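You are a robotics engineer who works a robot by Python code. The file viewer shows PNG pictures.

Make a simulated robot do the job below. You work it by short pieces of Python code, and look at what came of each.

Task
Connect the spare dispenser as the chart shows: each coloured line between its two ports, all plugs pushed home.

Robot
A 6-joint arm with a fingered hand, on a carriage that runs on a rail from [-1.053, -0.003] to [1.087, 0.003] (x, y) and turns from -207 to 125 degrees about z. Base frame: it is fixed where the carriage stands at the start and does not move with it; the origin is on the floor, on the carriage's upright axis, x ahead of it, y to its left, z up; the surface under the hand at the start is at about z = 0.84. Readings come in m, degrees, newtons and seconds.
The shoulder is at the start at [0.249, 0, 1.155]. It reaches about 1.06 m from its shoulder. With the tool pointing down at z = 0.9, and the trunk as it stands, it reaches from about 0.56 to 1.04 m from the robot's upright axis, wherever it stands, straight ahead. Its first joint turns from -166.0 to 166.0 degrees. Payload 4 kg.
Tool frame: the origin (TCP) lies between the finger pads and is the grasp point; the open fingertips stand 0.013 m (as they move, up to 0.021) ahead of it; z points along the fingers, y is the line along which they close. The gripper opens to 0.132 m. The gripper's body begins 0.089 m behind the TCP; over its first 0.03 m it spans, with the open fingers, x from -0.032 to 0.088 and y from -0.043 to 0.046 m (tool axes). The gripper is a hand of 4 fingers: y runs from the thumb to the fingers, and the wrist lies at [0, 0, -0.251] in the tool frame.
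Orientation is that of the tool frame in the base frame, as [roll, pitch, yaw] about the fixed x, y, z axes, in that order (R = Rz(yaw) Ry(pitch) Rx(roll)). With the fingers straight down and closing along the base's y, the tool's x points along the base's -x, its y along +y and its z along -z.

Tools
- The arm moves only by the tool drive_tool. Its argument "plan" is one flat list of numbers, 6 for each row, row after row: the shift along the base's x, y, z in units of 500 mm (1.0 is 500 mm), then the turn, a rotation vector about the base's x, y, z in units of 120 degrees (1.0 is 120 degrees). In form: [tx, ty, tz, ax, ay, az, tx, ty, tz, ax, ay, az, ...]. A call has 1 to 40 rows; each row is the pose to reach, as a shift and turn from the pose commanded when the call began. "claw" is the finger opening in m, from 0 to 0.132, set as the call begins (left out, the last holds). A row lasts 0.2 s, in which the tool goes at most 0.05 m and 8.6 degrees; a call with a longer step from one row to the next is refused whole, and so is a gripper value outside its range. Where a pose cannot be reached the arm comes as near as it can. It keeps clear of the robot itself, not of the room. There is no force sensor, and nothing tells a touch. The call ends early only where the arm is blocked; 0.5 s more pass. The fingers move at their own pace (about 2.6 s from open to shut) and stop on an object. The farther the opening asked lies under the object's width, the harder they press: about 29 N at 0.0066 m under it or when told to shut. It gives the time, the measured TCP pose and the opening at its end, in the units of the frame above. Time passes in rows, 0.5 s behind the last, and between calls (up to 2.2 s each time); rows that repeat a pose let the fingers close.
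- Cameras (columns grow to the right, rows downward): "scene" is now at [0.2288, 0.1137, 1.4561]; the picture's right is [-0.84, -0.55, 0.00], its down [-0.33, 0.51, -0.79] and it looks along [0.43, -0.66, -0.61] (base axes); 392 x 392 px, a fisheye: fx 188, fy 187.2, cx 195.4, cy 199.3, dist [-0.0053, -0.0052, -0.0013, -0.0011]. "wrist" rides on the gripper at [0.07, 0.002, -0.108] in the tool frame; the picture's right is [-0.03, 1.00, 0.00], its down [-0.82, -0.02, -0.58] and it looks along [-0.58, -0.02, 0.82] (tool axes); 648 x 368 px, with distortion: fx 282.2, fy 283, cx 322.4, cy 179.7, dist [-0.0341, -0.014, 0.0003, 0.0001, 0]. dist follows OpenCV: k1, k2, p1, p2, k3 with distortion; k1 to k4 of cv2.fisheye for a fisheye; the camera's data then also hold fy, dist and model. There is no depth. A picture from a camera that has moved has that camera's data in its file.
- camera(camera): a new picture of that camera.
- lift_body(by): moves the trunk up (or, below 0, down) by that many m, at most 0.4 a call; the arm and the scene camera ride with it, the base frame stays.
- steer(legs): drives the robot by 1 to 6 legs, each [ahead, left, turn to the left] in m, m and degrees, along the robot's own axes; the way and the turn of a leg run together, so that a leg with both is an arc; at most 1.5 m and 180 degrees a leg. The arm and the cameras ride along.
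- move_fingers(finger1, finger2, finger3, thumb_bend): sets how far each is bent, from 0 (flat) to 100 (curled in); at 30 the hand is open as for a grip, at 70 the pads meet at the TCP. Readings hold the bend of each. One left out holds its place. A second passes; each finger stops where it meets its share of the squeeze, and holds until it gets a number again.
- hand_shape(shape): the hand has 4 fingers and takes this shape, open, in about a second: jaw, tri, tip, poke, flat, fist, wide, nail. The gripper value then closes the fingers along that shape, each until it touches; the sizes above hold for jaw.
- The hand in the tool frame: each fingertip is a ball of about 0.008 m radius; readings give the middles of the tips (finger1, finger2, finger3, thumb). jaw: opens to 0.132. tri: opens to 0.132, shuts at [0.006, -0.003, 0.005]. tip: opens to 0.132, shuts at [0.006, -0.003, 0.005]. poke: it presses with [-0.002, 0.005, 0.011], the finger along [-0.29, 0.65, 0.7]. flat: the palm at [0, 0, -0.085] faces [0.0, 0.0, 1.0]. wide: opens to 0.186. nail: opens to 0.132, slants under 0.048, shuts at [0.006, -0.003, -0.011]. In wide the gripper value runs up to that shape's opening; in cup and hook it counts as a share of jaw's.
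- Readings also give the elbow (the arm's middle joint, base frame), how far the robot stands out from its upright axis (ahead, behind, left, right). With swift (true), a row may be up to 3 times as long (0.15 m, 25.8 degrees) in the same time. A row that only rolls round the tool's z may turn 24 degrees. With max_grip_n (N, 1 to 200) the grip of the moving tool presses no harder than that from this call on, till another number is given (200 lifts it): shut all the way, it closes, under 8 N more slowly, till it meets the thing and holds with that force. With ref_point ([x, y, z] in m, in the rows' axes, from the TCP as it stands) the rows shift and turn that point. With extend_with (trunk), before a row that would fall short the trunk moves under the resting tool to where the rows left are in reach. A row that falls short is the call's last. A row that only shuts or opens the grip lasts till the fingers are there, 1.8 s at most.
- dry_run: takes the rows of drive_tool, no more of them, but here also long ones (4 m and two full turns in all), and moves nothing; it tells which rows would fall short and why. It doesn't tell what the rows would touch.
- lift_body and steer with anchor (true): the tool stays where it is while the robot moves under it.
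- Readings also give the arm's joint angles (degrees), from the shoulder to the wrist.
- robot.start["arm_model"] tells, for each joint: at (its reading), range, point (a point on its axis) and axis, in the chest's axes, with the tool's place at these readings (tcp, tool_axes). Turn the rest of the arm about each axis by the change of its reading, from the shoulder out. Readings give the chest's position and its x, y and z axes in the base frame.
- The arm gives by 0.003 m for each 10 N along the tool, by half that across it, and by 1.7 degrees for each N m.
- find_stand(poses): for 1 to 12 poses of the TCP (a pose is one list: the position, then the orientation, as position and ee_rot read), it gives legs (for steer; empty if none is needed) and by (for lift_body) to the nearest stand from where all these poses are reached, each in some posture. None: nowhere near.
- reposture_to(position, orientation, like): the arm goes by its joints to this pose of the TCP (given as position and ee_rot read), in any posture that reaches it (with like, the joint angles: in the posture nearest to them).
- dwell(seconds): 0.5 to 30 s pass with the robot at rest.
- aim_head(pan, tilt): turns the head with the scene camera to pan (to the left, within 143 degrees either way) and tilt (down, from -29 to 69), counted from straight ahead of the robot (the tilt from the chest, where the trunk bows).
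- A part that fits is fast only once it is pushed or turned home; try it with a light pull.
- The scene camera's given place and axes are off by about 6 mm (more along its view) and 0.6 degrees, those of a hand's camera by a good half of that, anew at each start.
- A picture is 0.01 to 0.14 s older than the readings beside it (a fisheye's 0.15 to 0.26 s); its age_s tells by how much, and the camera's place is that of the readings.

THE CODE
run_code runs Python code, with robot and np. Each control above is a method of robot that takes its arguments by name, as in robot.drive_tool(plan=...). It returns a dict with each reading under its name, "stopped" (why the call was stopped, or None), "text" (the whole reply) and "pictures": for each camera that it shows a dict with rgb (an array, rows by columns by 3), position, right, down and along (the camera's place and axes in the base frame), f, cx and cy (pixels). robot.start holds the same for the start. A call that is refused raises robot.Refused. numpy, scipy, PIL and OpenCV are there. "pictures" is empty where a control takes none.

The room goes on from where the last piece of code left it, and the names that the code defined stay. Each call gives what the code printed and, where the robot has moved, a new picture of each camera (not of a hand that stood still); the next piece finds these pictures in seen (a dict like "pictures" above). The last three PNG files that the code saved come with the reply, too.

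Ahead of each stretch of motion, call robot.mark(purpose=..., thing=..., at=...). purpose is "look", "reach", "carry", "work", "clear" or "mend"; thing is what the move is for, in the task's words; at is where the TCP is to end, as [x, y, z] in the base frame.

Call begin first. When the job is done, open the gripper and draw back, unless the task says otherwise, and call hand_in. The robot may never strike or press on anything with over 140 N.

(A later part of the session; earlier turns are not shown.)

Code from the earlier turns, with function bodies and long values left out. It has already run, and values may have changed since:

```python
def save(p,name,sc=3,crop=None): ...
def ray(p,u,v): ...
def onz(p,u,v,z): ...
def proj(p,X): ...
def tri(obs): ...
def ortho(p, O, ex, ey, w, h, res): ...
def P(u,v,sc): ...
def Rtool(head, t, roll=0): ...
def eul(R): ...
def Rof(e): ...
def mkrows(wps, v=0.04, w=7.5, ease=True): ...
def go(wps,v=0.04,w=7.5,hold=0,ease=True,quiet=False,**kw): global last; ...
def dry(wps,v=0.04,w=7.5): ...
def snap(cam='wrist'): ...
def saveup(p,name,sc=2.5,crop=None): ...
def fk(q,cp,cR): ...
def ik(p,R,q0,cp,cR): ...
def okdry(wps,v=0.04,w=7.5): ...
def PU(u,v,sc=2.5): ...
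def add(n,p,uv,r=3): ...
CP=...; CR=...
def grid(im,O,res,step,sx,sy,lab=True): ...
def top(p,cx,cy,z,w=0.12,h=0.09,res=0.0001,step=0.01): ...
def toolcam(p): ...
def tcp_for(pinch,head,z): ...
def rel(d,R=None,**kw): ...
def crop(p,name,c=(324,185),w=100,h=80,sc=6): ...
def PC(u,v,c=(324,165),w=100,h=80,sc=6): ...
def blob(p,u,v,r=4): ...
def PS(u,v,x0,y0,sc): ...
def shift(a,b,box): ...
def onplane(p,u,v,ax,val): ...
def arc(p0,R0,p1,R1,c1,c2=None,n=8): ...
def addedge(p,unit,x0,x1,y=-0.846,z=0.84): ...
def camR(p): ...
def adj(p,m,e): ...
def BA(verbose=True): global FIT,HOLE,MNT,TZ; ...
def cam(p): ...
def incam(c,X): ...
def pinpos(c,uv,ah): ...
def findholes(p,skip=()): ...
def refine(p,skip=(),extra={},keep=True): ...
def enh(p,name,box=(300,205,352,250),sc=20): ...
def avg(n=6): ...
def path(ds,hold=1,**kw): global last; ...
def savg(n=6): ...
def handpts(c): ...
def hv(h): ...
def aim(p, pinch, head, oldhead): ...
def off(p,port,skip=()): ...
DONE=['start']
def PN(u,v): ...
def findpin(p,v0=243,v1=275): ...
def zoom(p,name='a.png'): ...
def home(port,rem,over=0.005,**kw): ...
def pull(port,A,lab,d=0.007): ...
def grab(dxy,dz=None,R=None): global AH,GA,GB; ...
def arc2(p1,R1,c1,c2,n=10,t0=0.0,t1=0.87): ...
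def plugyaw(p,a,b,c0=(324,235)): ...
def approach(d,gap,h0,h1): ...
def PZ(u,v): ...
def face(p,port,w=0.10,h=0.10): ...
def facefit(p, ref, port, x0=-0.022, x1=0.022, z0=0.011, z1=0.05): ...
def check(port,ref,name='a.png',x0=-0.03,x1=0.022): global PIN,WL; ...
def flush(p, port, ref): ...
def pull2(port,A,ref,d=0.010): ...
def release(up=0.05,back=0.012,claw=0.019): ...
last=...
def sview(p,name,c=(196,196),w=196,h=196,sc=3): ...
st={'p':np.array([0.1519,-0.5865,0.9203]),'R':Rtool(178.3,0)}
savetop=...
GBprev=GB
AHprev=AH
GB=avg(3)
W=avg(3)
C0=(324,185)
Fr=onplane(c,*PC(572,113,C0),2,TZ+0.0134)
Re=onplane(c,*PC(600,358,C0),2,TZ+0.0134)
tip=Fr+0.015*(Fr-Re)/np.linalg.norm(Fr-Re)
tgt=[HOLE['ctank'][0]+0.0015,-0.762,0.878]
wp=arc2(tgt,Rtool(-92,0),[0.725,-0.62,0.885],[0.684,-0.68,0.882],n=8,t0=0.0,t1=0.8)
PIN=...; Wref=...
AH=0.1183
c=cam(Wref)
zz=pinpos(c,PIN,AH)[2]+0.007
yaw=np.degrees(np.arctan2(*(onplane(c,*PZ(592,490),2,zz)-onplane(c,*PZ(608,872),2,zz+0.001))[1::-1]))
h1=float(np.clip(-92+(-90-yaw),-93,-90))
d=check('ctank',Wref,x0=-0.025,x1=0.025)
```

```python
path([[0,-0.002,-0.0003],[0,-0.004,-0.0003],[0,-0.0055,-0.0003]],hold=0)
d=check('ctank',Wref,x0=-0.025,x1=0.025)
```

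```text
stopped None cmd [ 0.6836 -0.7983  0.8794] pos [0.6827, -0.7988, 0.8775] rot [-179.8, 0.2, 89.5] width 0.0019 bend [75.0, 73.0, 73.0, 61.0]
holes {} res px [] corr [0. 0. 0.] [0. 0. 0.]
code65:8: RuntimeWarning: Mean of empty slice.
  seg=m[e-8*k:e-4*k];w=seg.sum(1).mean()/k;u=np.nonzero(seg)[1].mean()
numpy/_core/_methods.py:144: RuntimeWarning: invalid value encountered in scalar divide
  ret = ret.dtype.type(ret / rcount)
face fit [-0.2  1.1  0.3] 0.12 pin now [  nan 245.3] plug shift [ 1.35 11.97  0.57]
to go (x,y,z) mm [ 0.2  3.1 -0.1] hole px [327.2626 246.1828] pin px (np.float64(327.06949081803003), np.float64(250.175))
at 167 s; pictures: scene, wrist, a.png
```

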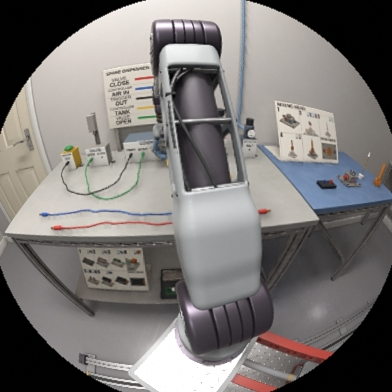

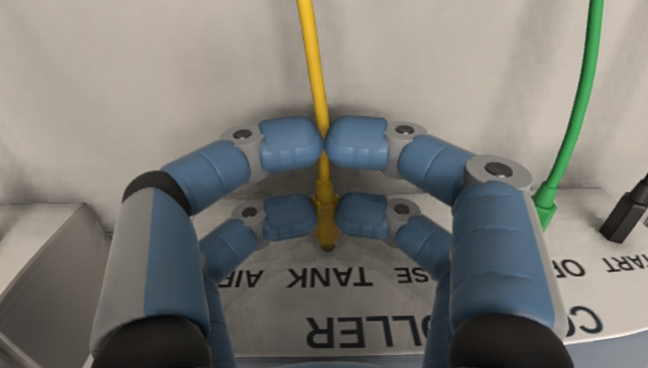

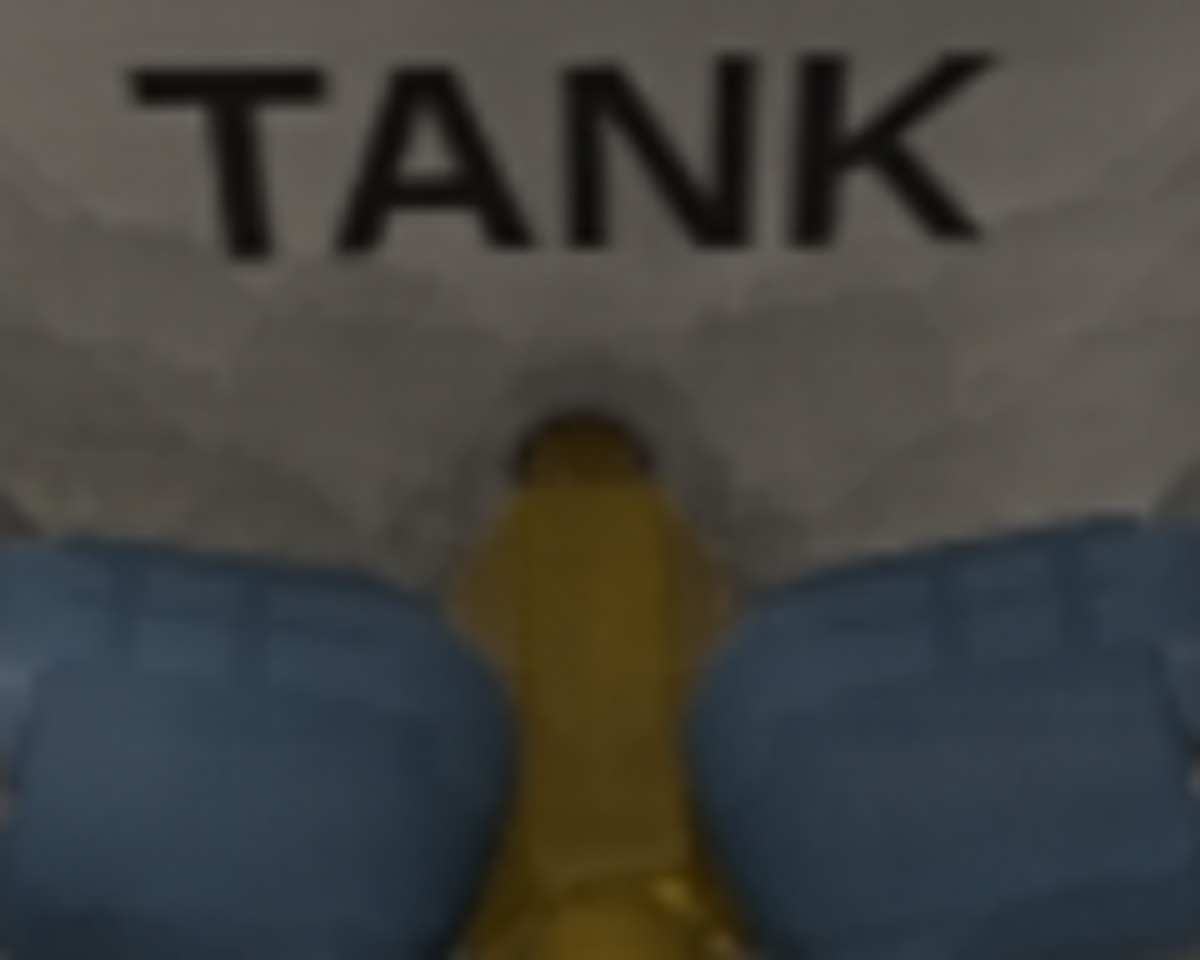

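```python
A=home('ctank',0.010,max_grip_n=18);flush(A,'ctank',Wref);print(last['fingertips'])
c=cam(A);print('flat top edge if flush', (293-1-proj(c,HOLE['ctank']+[0,0,0.006])[0,1]+.5)*10,(293-1-proj(c,HOLE['ctank']+[0,0,0.0069])[0,1]+.5)*10)
```

```text
stopped None cmd [ 0.6836 -0.8133  0.8794] pos [0.6829, -0.8089, 0.8788] rot [-179.8, 0.0, 89.5] width 0.0011 bend [75.0, 73.0, 73.0, 61.0]
holes {} res px [] corr [0. 0. 0.] [0. 0. 0.]
to go (x,y,z) mm [-0.9 14.  -1.7] hole px [324.5397 229.3533] pin px (np.float64(327.06949081803003), np.float64(250.175))
cmd-cam y -0.07372932737695281
fit 0.2 ridge end if flush (zoom px) [np.float64(593.3677016854432)] [np.float64(494.22541788237055)]
[[0.0183, 0.0064, -0.0104], [-0.0183, 0.0116, -0.0118], [-0.0185, -0.0124, -0.0119], [0.0187, -0.0081, -0.0103]]
flat top edge if flush 508.15482131834386 494.22541788237055
at 168 s; pictures: scene, wrist, a.png
```

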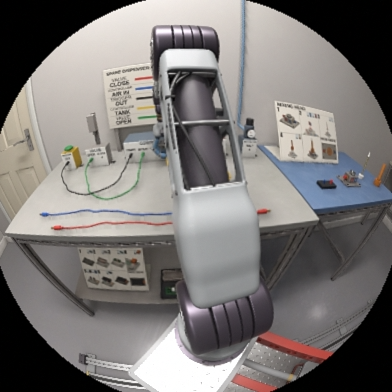

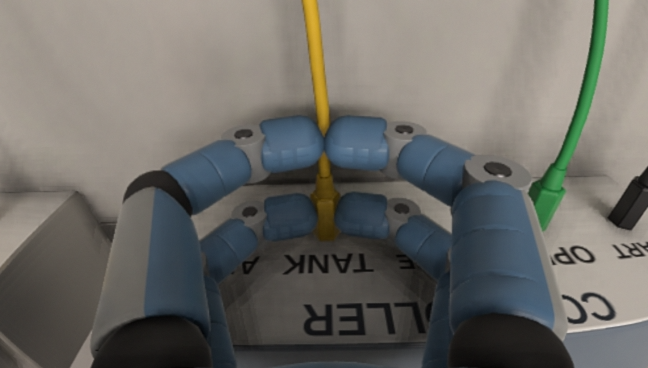

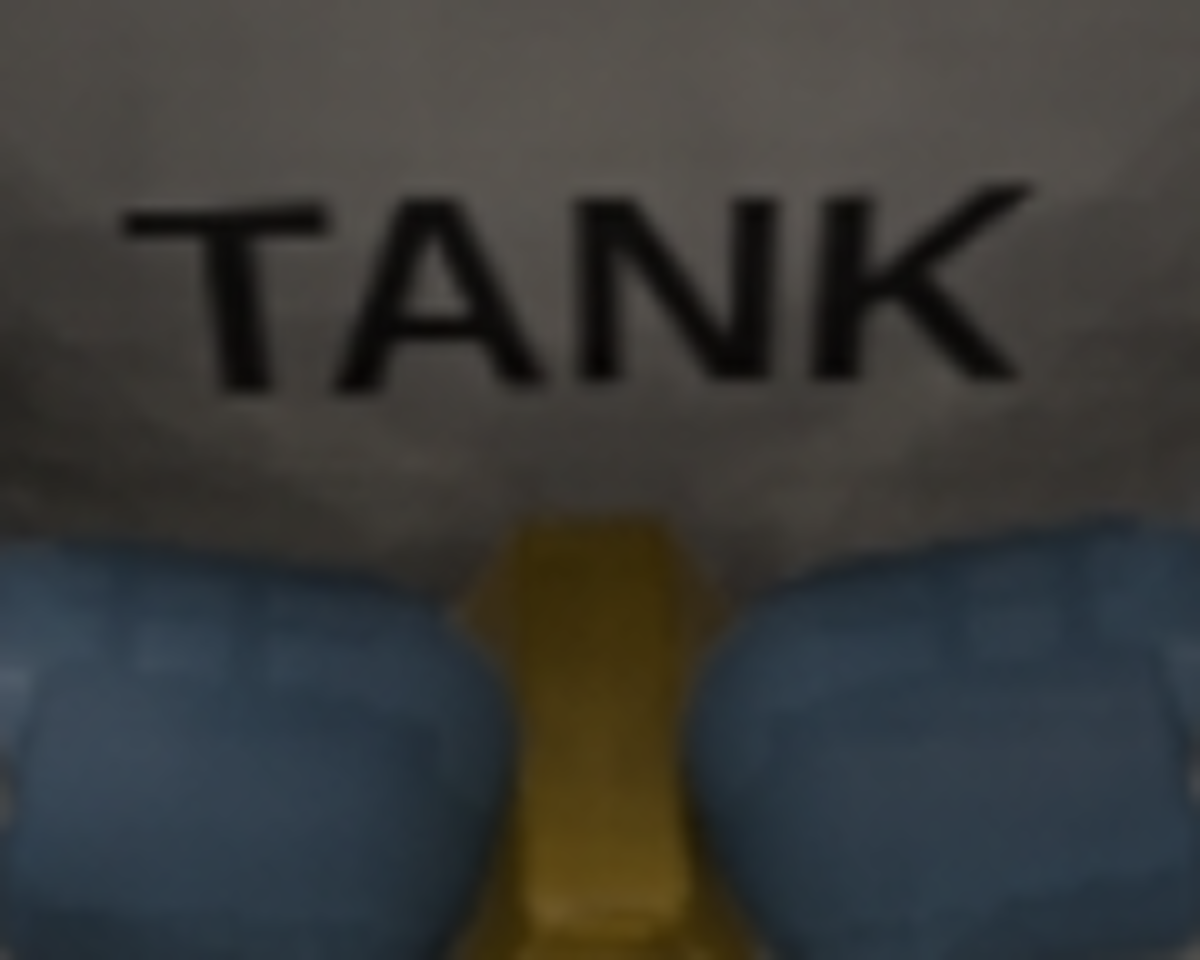

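```python
B=pull2('ctank',A,Wref)
S=savg(4);sview(S,'s.png',(190,200),110,60,6)
```

```text
stopped None cmd [ 0.6836 -0.8033  0.8794] pos [0.6837, -0.8075, 0.8777] rot [-179.8, 0.3, 89.5] width 0.0021 bend [74.0, 73.0, 73.0, 61.0]
holes {} res px [] corr [0. 0. 0.] [0. 0. 0.]
fit 0.15 ridge end if flush (zoom px) [np.float64(596.6984143483086)] [np.float64(464.22695300097075)]
to go (x,y,z) mm [-0.4 10.5 -0.5] hole px [325.7103 235.7249] pin px (np.float64(327.06949081803003), np.float64(250.175))
cmd-cam y -0.06720895985109343 plug [-0.22  3.01  0.96] label [-0.3   3.03  0.98] [[0.0183, 0.0064, -0.0104], [-0.0183, 0.0116, -0.0118], [-0.0185, -0.0124, -0.0119], [0.0173, -0.0082, -0.0102]]
at 170 s; pictures: scene, wrist, b.png, s.png
```

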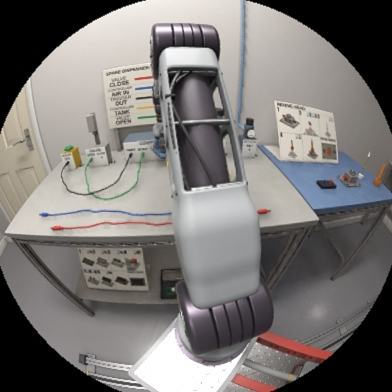

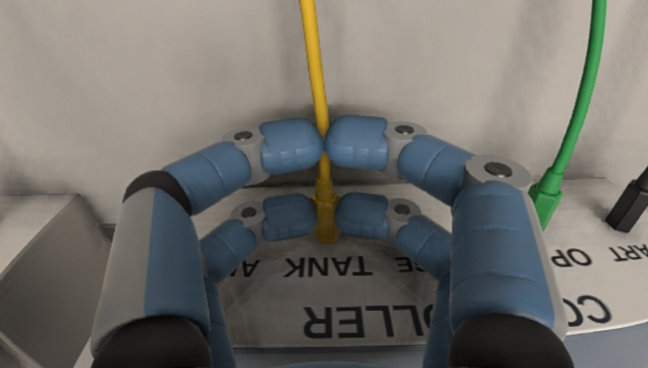

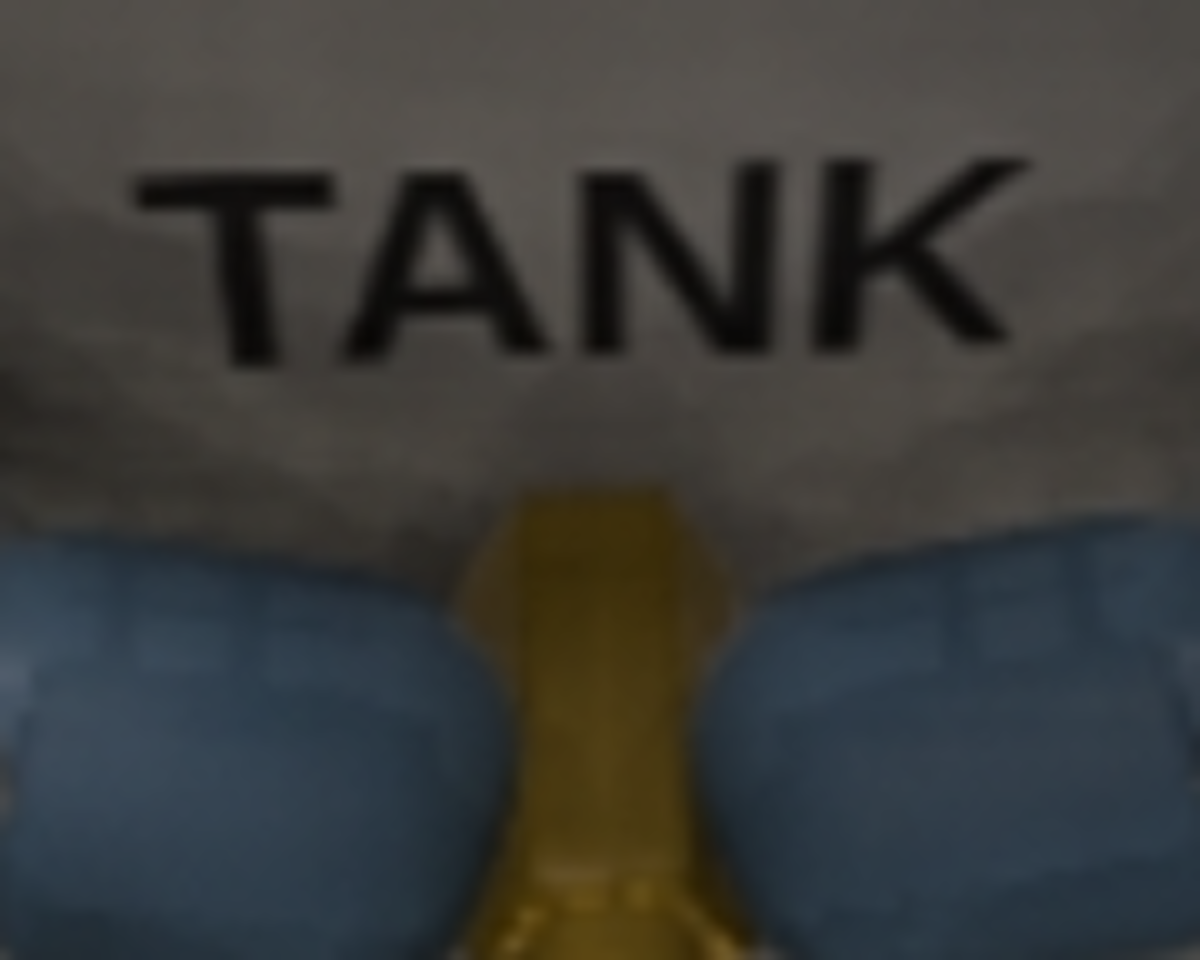

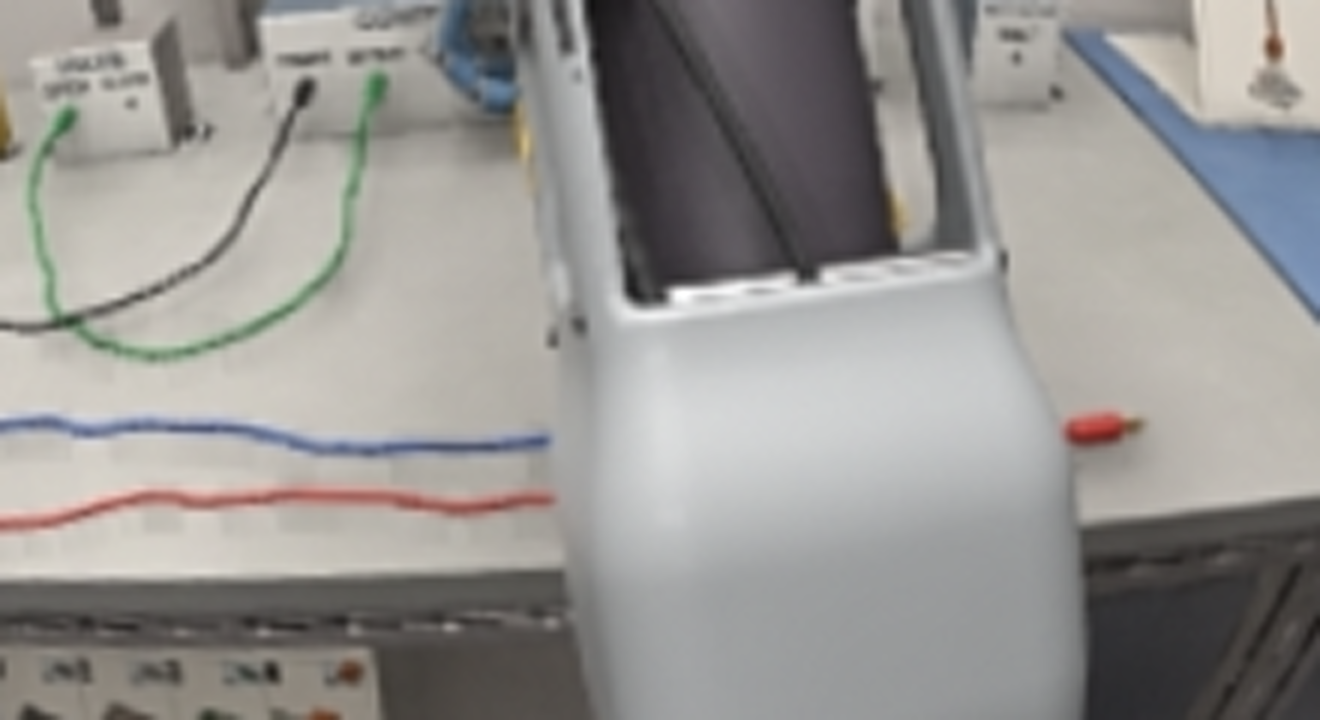

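```python
DONE.append('ctank')
print(CP,CR)
CP=np.array(last['chest position']);CR=np.array(last['chest axes']).T
q0=np.array(last['joint angles'])
print(fk(q0,CP,CR))
for p,h in [([0.525,-0.509,0.88],180),([0.525,-0.509,0.839],180),([0.6,-0.6,0.92],-140),([0.324,-0.815,0.876],-92),([0.85,-0.535,0.88],15),([0.9785,-0.817,0.876],-92),([1.0,-0.452,0.88],0)]:
    print(p,h,ik(np.array(p),Rtool(h,0),q0,CP,CR))
```

```text
[ 0.8029 -0.2014  0.8978] [[ 0.7754  0.6315  0.    ]
 [-0.6315  0.7754  0.    ]
 [ 0.      0.      1.    ]]
(array([ 0.6849, -0.8073,  0.8779]), array([[ 0.0087,  1.    , -0.0042],
       [ 1.    , -0.0087, -0.0043],
       [-0.0043, -0.0041, -1.    ]]))
[0.525, -0.509, 0.88] 180 (array([ 61.8771,  -7.0018,   0.    , 133.6115,   0.0019,  53.3934, -10.7935]), np.float64(7.331863087421396e-05))
[0.525, -0.509, 0.839] 180 (array([ 61.8774,  -3.2543,   0.    , 137.3628,   0.002 ,  45.8945, -10.7941]), np.float64(6.855371734978177e-05))
[0.6, -0.6, 0.92] -140 (array([ 48.7513,   1.6263,   0.    , 117.669 ,   0.0017,  60.7076, -37.6675]), np.float64(6.285459732494284e-05))
[0.324, -0.815, 0.876] -92 (array([  74.0009,   38.7306,    0.    ,   68.9615,    0.0017,   72.3106, -110.9168]), np.float64(3.082463788147484e-05))
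[0.85, -0.535, 0.88] 15 (array([  12.5446,    7.5719,    0.    ,  117.1761,    0.002 ,   55.2547, -156.461 ]), np.float64(7.056407911258525e-08))
[0.9785, -0.817, 0.876] -92 (array([ 18.4428,  50.8029,   0.    ,  46.3894,   0.0017,  82.8107, -55.3584]), np.float64(1.0992576171792615e-07))
[1.0, -0.452, 0.88] 0 (array([  -7.7984,   14.7397,    0.    ,  107.4209,    0.0018,   57.8422, -121.1179]), np.float64(1.5014385306854894e-07))
at 170 s; pictures: none, as the robot has not moved
```

```python
release(up=0.045,back=0.015,claw=0.022)
robot.mark(purpose="reach",thing="blue line's near plug",at=[0.525,-0.508,0.839])
wp=arc2([0.525,-0.509,0.883],Rtool(180,0),[0.67,-0.70,0.93],[0.56,-0.54,0.92],n=10,t0=0.08,t1=0.95)
if okdry(wp):
    go(wp,v=0.036,w=8.2,hold=1)
    W=avg(3);refine(W,skip=DONE,keep=False);saveup(W,'b.png',2)
    print(handpts(cam(W)));savetop(W,0.52,-0.51)
```

```text
stopped None cmd [ 0.6836 -0.7883  0.9244] pos [0.6852, -0.791, 0.9217] rot [-179.8, 0.2, 89.5] width 0.0219 bend [69.0, 69.0, 68.0, 53.0]
rows 14 stopped None pos [0.5242, -0.5108, 0.8802] err mm [-0.8 -1.8 -2.8] rot err [-0.2  0.  -0.1] width 0.0219 bend [69.0, 69.0, 68.0, 53.0] J [61.9, -6.9, 0.0, 133.5, 0.0, 53.2, -10.9]
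holes {} res px [] corr [0. 0. 0.] [0. 0. 0.]
(array([ 0.5033, -0.5086,  0.875 ]), array([ 0.5392, -0.5094,  0.875 ]))
at 175 s; pictures: scene, wrist, b.png, a.png
```

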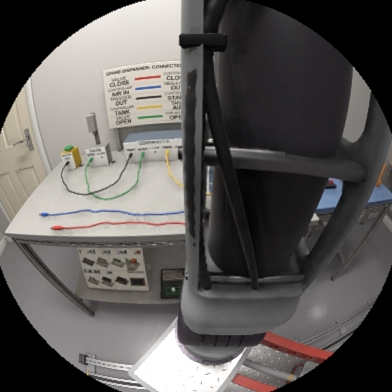

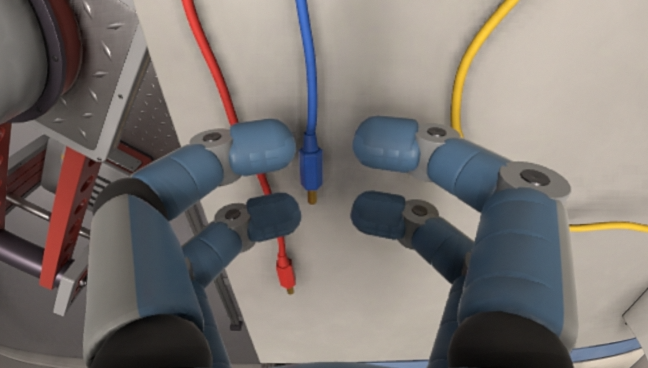

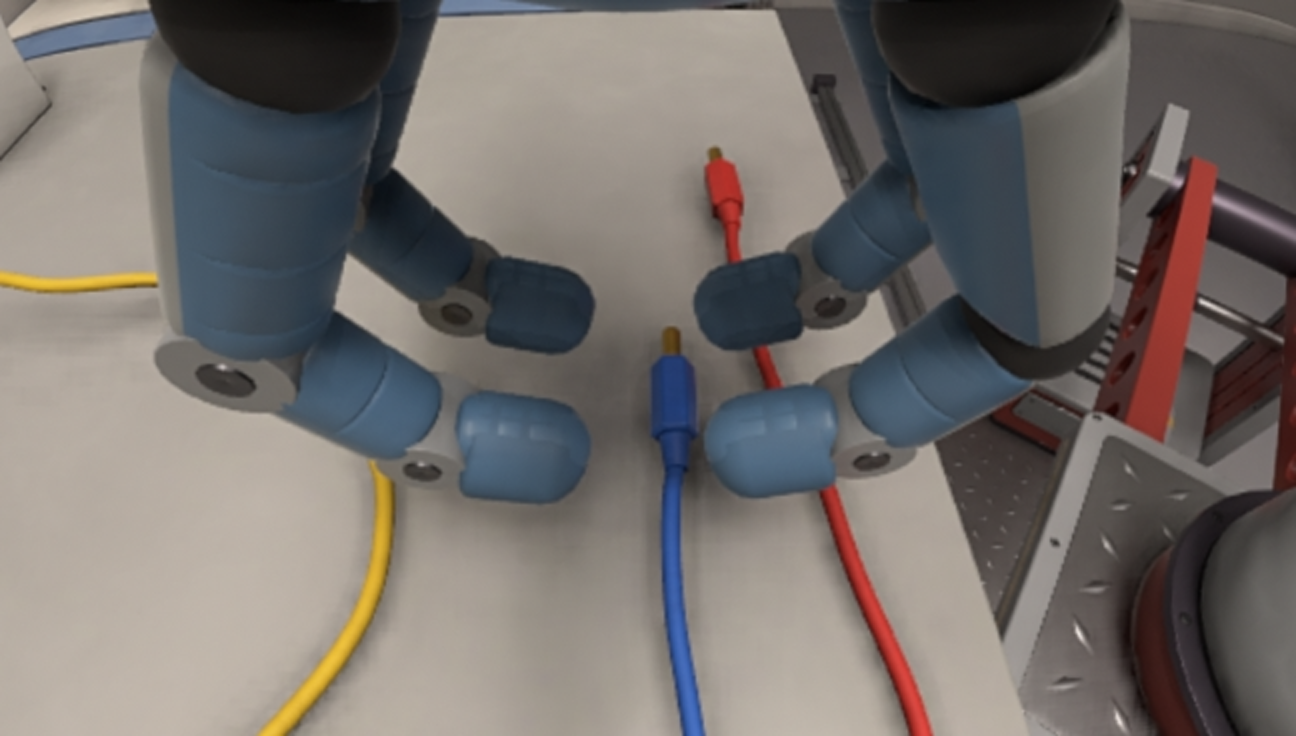

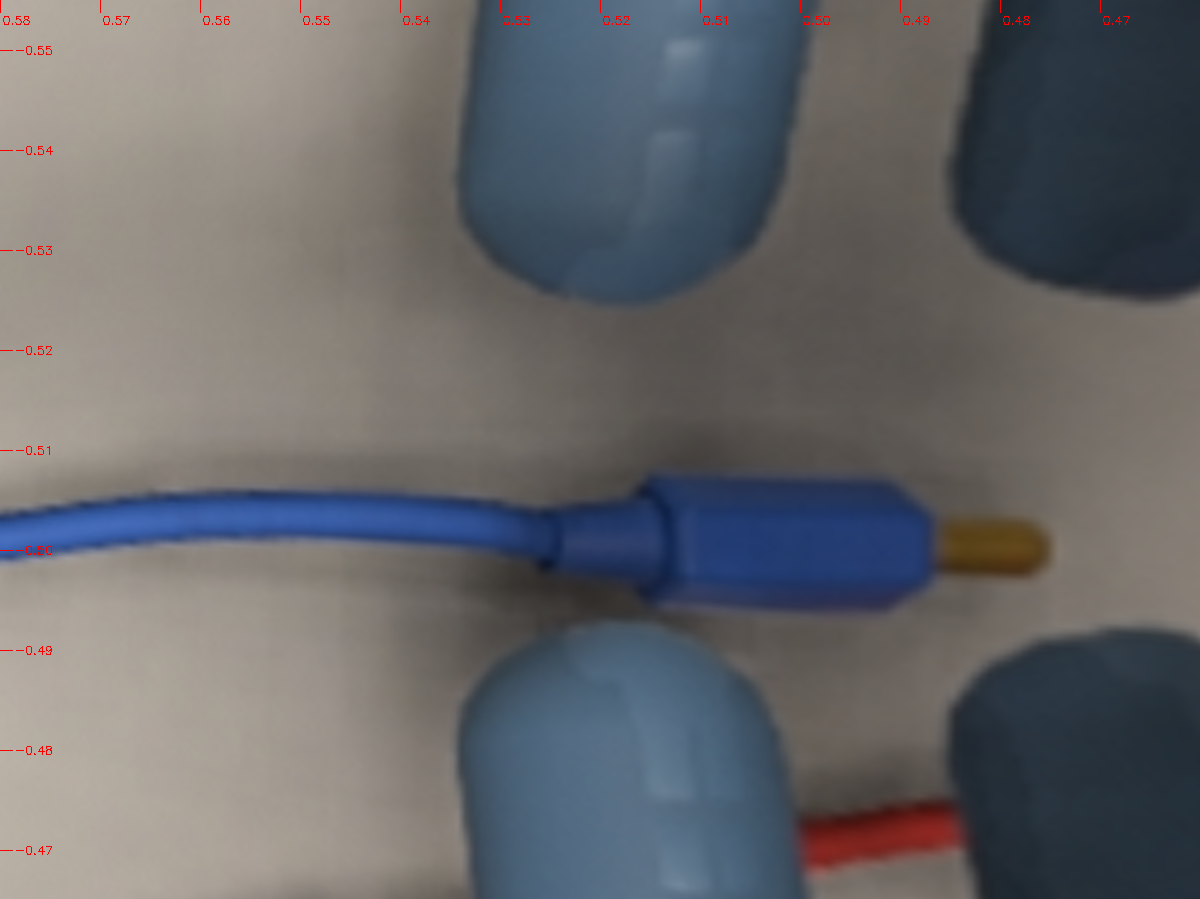

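```python
grab([0.0030,0.0070],0.8382-st['p'][2],Rtool(179,0))
```

```text
rows 6 stopped None pos [0.5257, -0.5029, 0.8381] err mm [-2.3 -0.9 -0.1] rot err [-0.1  0.1  0.2] width 0.0221 bend [69.0, 69.0, 69.0, 53.0] J [61.6, -3.8, 0.0, 138.3, 0.1, 45.4, -9.8]
(array([ 0.5055, -0.502 ,  0.8314]), array([ 0.5414, -0.5033,  0.8315]))
rows 5 stopped None pos [0.5257, -0.5032, 0.8383] err mm [-2.3 -1.2  0.1] rot err [-0.2  0.   0.2] width 0.0059 bend [75.0, 73.0, 72.0, 60.0] J [61.7, -3.8, 0.0, 138.3, 0.2, 45.4, -10.0]
holes {} res px [] corr [0. 0. 0.] [0. 0. 0.]
(array([ 0.5055, -0.5021,  0.8314]), array([ 0.5414, -0.5035,  0.8315])) [[0.0185, 0.0066, -0.0112], [-0.0182, 0.0121, -0.0109], [-0.0181, -0.0148, -0.0114], [0.019, -0.0097, -0.0112]]
pin (np.float64(326.8262703646237), np.float64(255.3)) 10.0703125 AH 0.11510519475614367
at 178 s; pictures: scene, wrist, a.png, b.png
```

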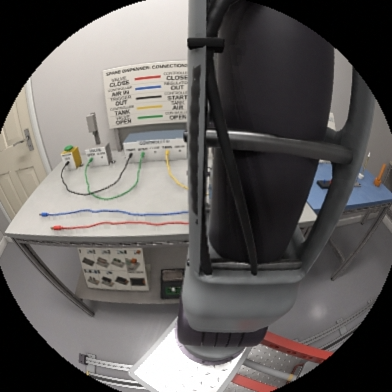

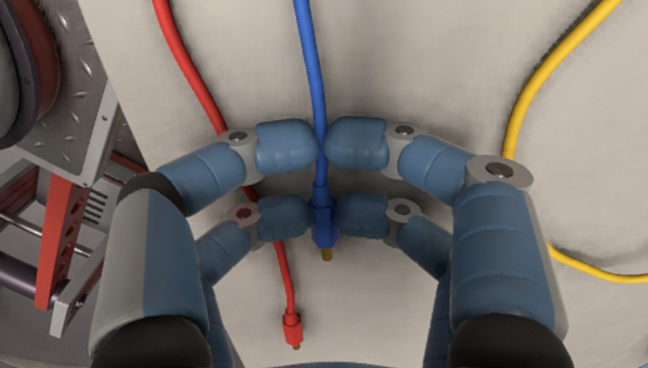

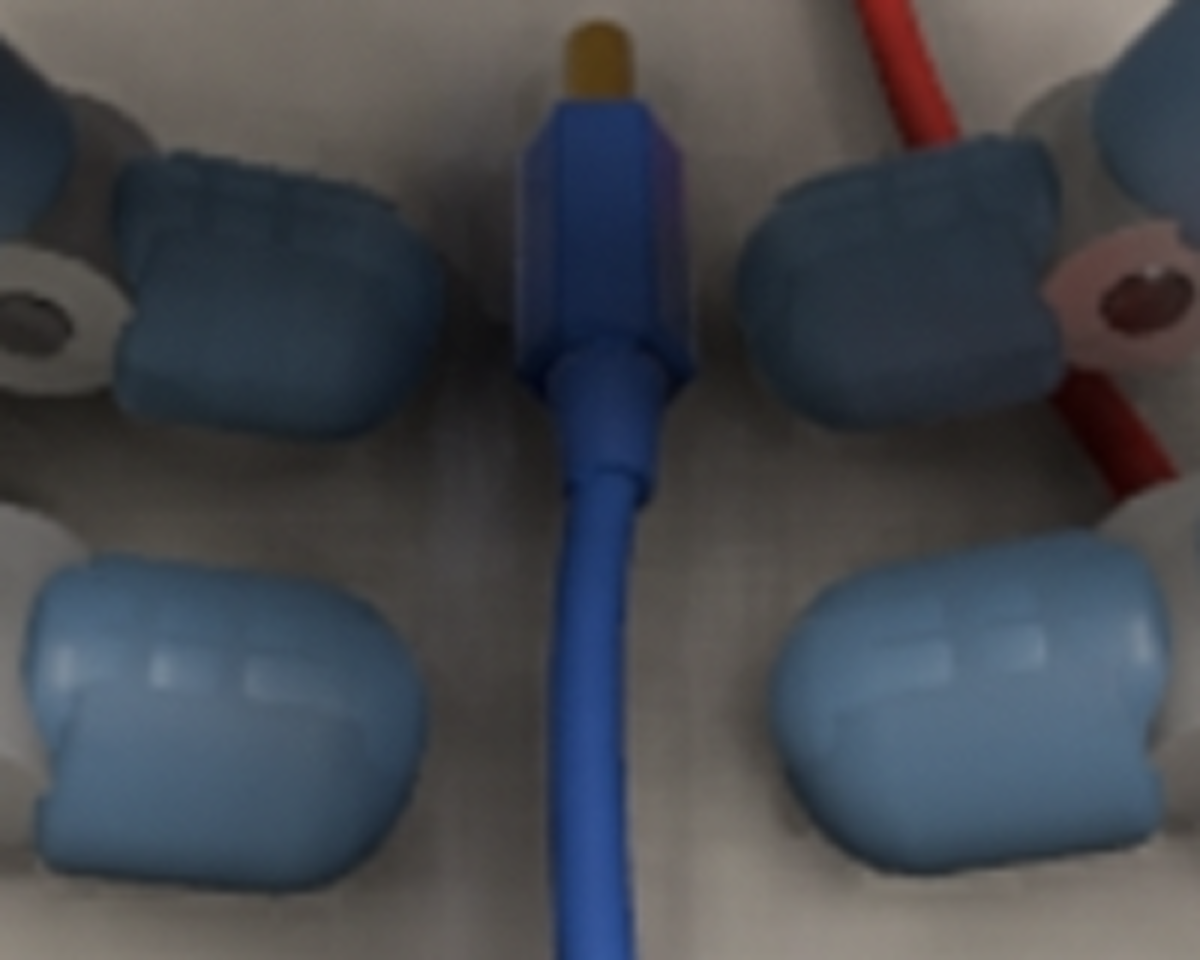

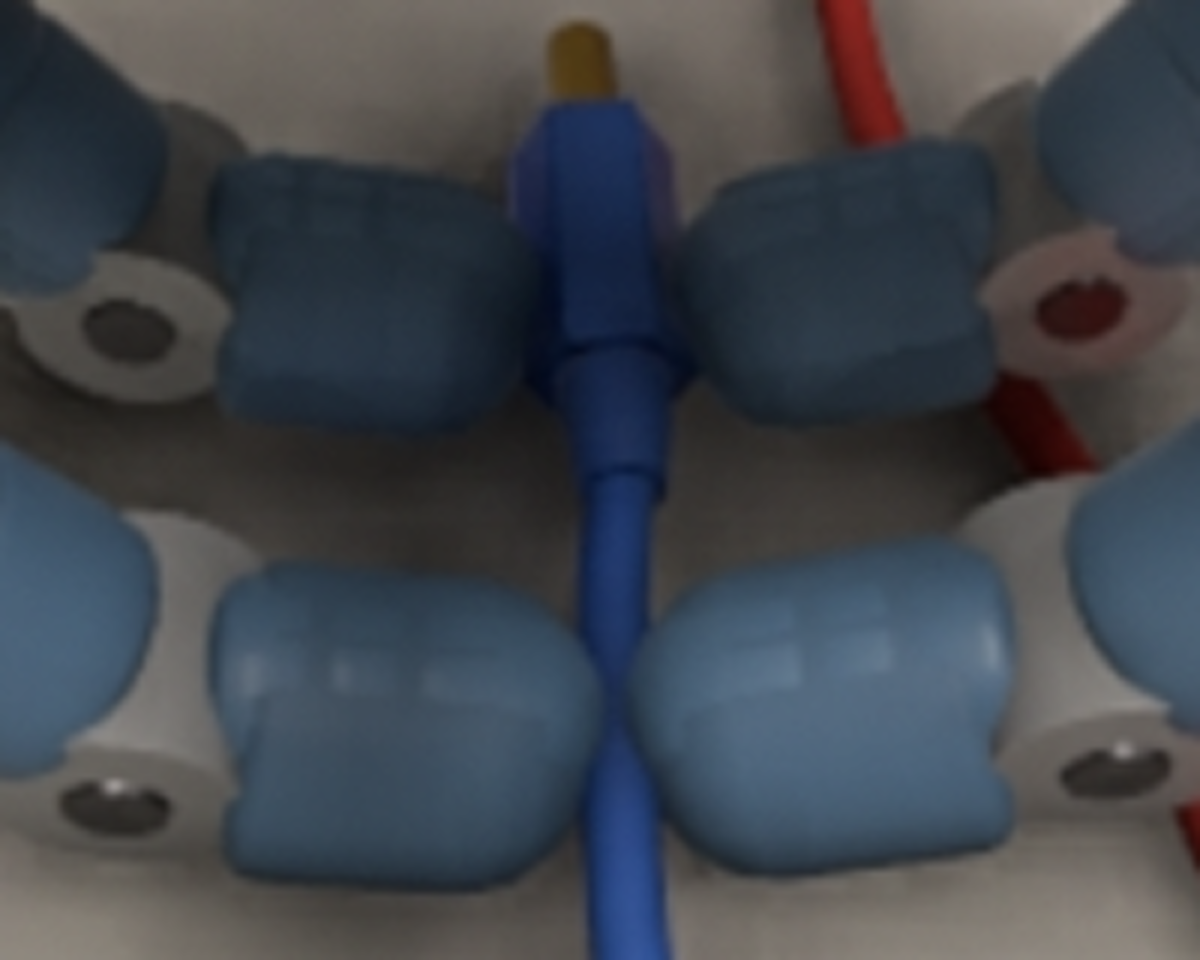

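```python
AH=0.1185
tgt=[HOLE['reg'][0]+0.002,-0.762,0.8775]
robot.mark(purpose="carry",thing="blue plug to REGULATOR OUT",at=[float(a) for a in tgt])
path([[0,0,0.004],[-0.001,0,0.011],[-0.004,0,0.019],[-0.010,0,0.027]],hold=0)
W=avg(2);p_,w=findpin(W);print(p_,w,last['fingertips']);crop(W,'b.png',(324,185))
if 246<p_[1]<262:
    wp=arc2(tgt,Rtool(-92,0),[0.38,-0.51,0.915],[0.32,-0.62,0.895],n=12,t0=0.1,t1=0.85)
    if okdry(wp):
        go(wp,v=0.028,hold=1,max_grip_n=12)
        Wref=avg(3);refine(Wref,skip=DONE,keep=False);PIN,w=findpin(Wref);print(PIN,w,last['fingertips']);d=off(Wref,'reg');zoom(Wref,'a.png')
        S=savg(4);sview(S,'s.png',(190,200),110,60,6)
```

```text
stopped None cmd [ 0.518  -0.502   0.8652] pos [0.5187, -0.5037, 0.8644] rot [179.7, -0.1, -0.8] width 0.0054 bend [75.0, 74.0, 73.0, 60.0]
(np.float64(326.1900633293124), np.float64(249.05)) 9.71484375 [[0.0185, 0.0066, -0.0112], [-0.0181, 0.0108, -0.0128], [-0.0179, -0.0129, -0.0118], [0.019, -0.0097, -0.0112]]
rows 18 stopped None pos [0.3229, -0.7638, 0.8745] err mm [-2.1 -1.8 -3. ] rot err [-0.  -0.1 -0.2] width 0.0036 bend [75.0, 74.0, 72.0, 60.0] J [75.8, 32.1, 0.0, 80.9, 0.1, 67.1, -112.5]
holes {'reg': 0.985} res px [-0.  0.] corr [-1.2 -0.3  0.6] [-0.02  0.02 -0.02]
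(np.float64(324.74529246794873), np.float64(248.8)) 9.75 [[0.0185, 0.0066, -0.0112], [-0.0184, 0.0113, -0.0116], [-0.0177, -0.0131, -0.0112], [0.0179, -0.0094, -0.0103]]
to go (x,y,z) mm [  4.  -31.7   6. ] hole px [334.8387 292.4768] pin px (np.float64(324.74529246794873), np.float64(248.8))
at 183 s; pictures: scene, wrist, b.png, a.png, s.png
```

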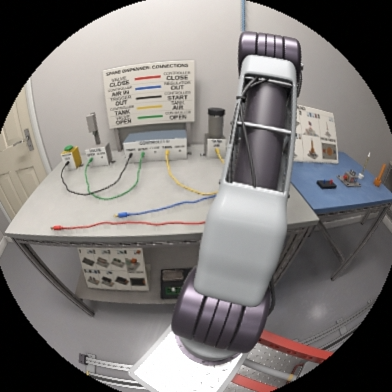

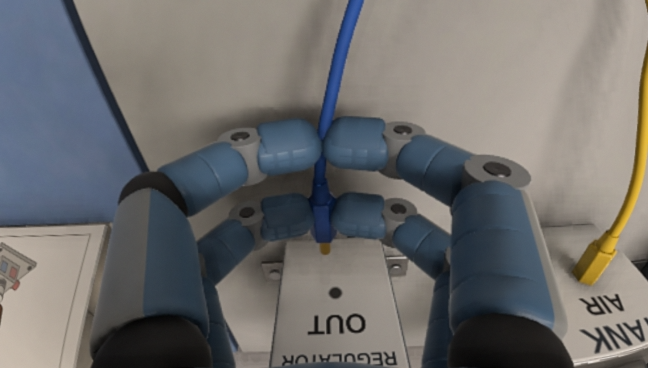

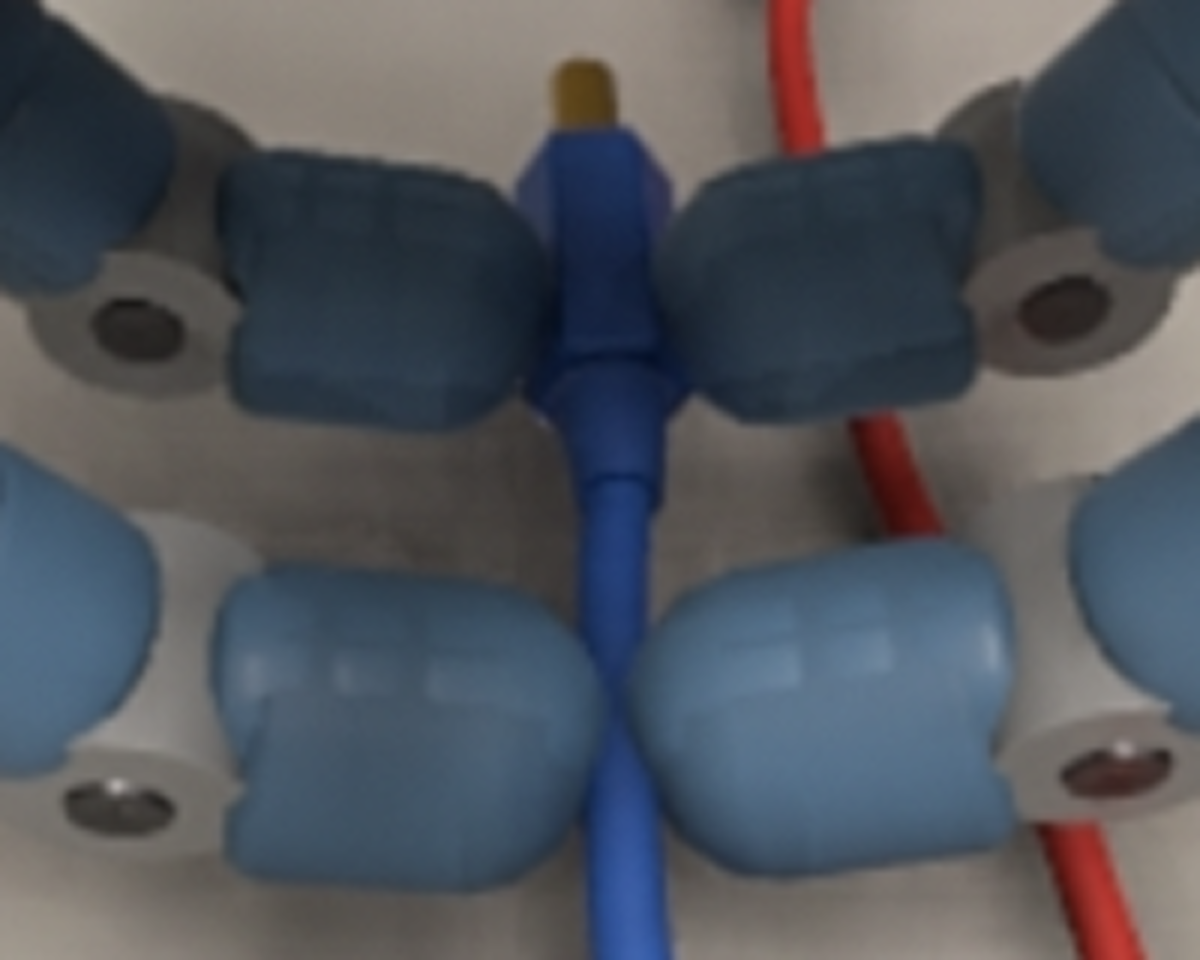

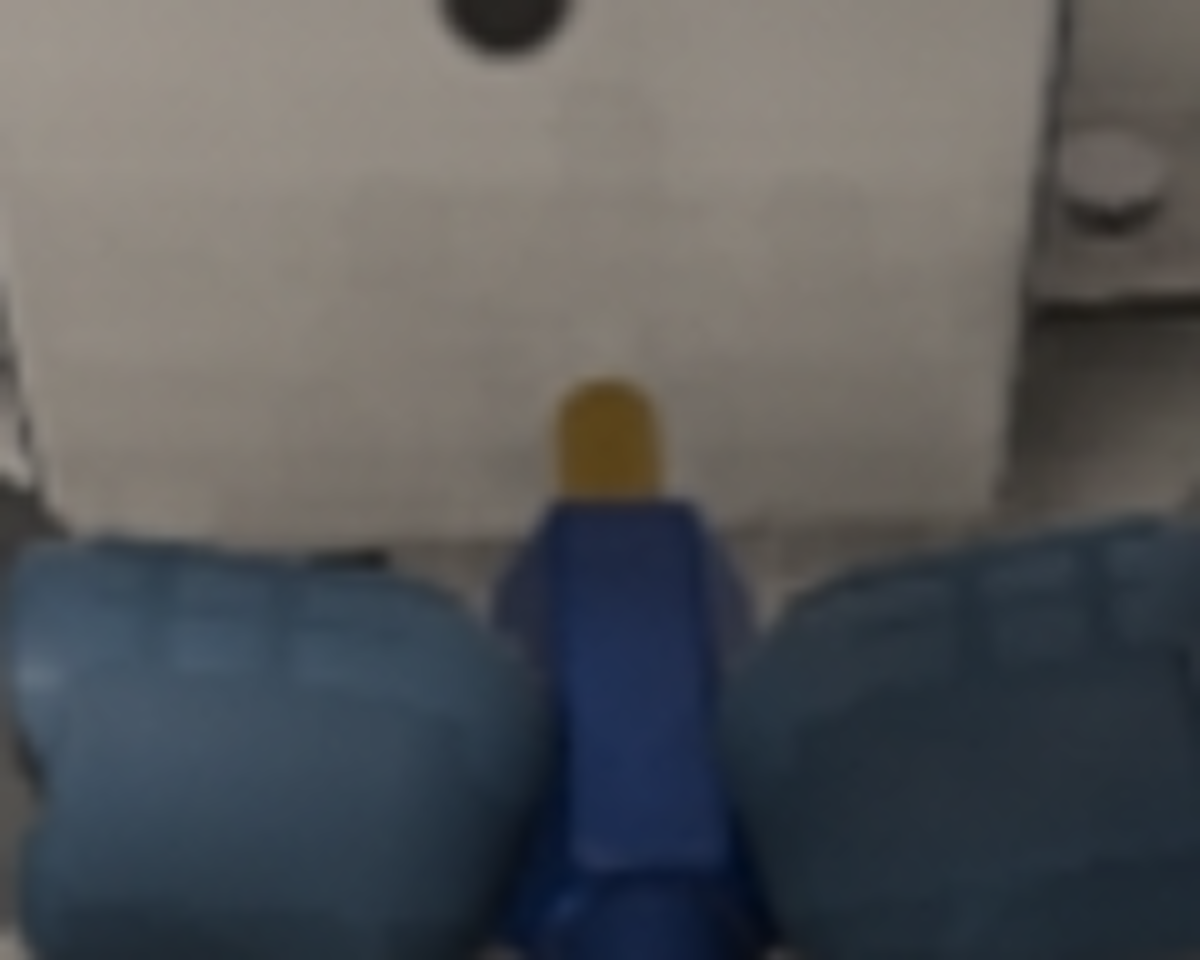

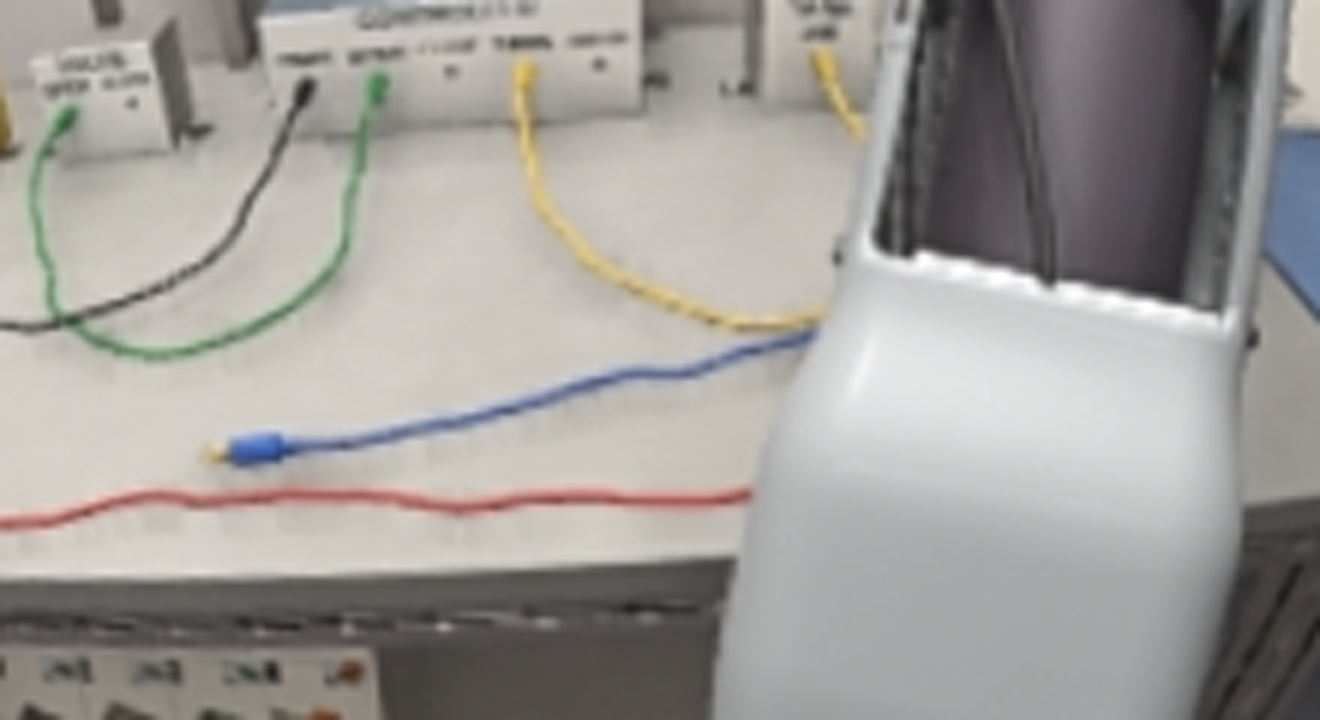

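```python
c=cam(Wref)
ft=[onplane(c,*PZ(*uv),2,TZ) for uv in [(200,543),(430,537),(800,524),(950,517)]];print(np.round(ft,4))
zz=pinpos(c,PIN,AH)[2]+0.007
yaw=np.degrees(np.arctan2(*(onplane(c,*PZ(626,503),2,zz)-onplane(c,*PZ(648,872),2,zz+0.0015))[1::-1]));print('yaw',yaw)
h1=float(np.clip(-92+(-90-yaw),-93,-90));print(h1)
if abs(np.mean(ft,0)[1]-HOLE['reg'][1])<0.0012:
    approach(d+[0,0,-0.001],0.0055,-92,h1)
    d=check('reg',Wref,x0=-0.025,x1=0.025);print(last['fingertips'])
```

```text
[[ 0.3464 -0.8463  0.8405]
 [ 0.33   -0.8458  0.8405]
 [ 0.3036 -0.8454  0.8405]
 [ 0.2927 -0.8454  0.8405]]
yaw -91.4188126262775
-90.5811873737225
rows 6 stopped None pos [0.3267, -0.7898, 0.8785] err mm [-1.2 -1.7 -4. ] rot err [ 0.1 -0.1 -0.1] width 0.0036 bend [75.0, 74.0, 72.0, 60.0] J [74.6, 35.1, 0.0, 74.8, 0.1, 70.2, -112.8]
holes {} res px [] corr [0. 0. 0.] [0. 0. 0.]
face fit [-2.1  0.4 -1.3] 0.11 pin now [324.9 250.7] plug shift [-0.45  0.05  0.93]
to go (x,y,z) mm [ 0.4 -5.4  0.7] hole px [325.835  256.4425] pin px (np.float64(324.74529246794873), np.float64(248.8))
[[0.0185, 0.0066, -0.0112], [-0.0184, 0.0113, -0.0116], [-0.0177, -0.0131, -0.0112], [0.0179, -0.0094, -0.0103]]
at 184 s; pictures: scene, wrist, a.png
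```

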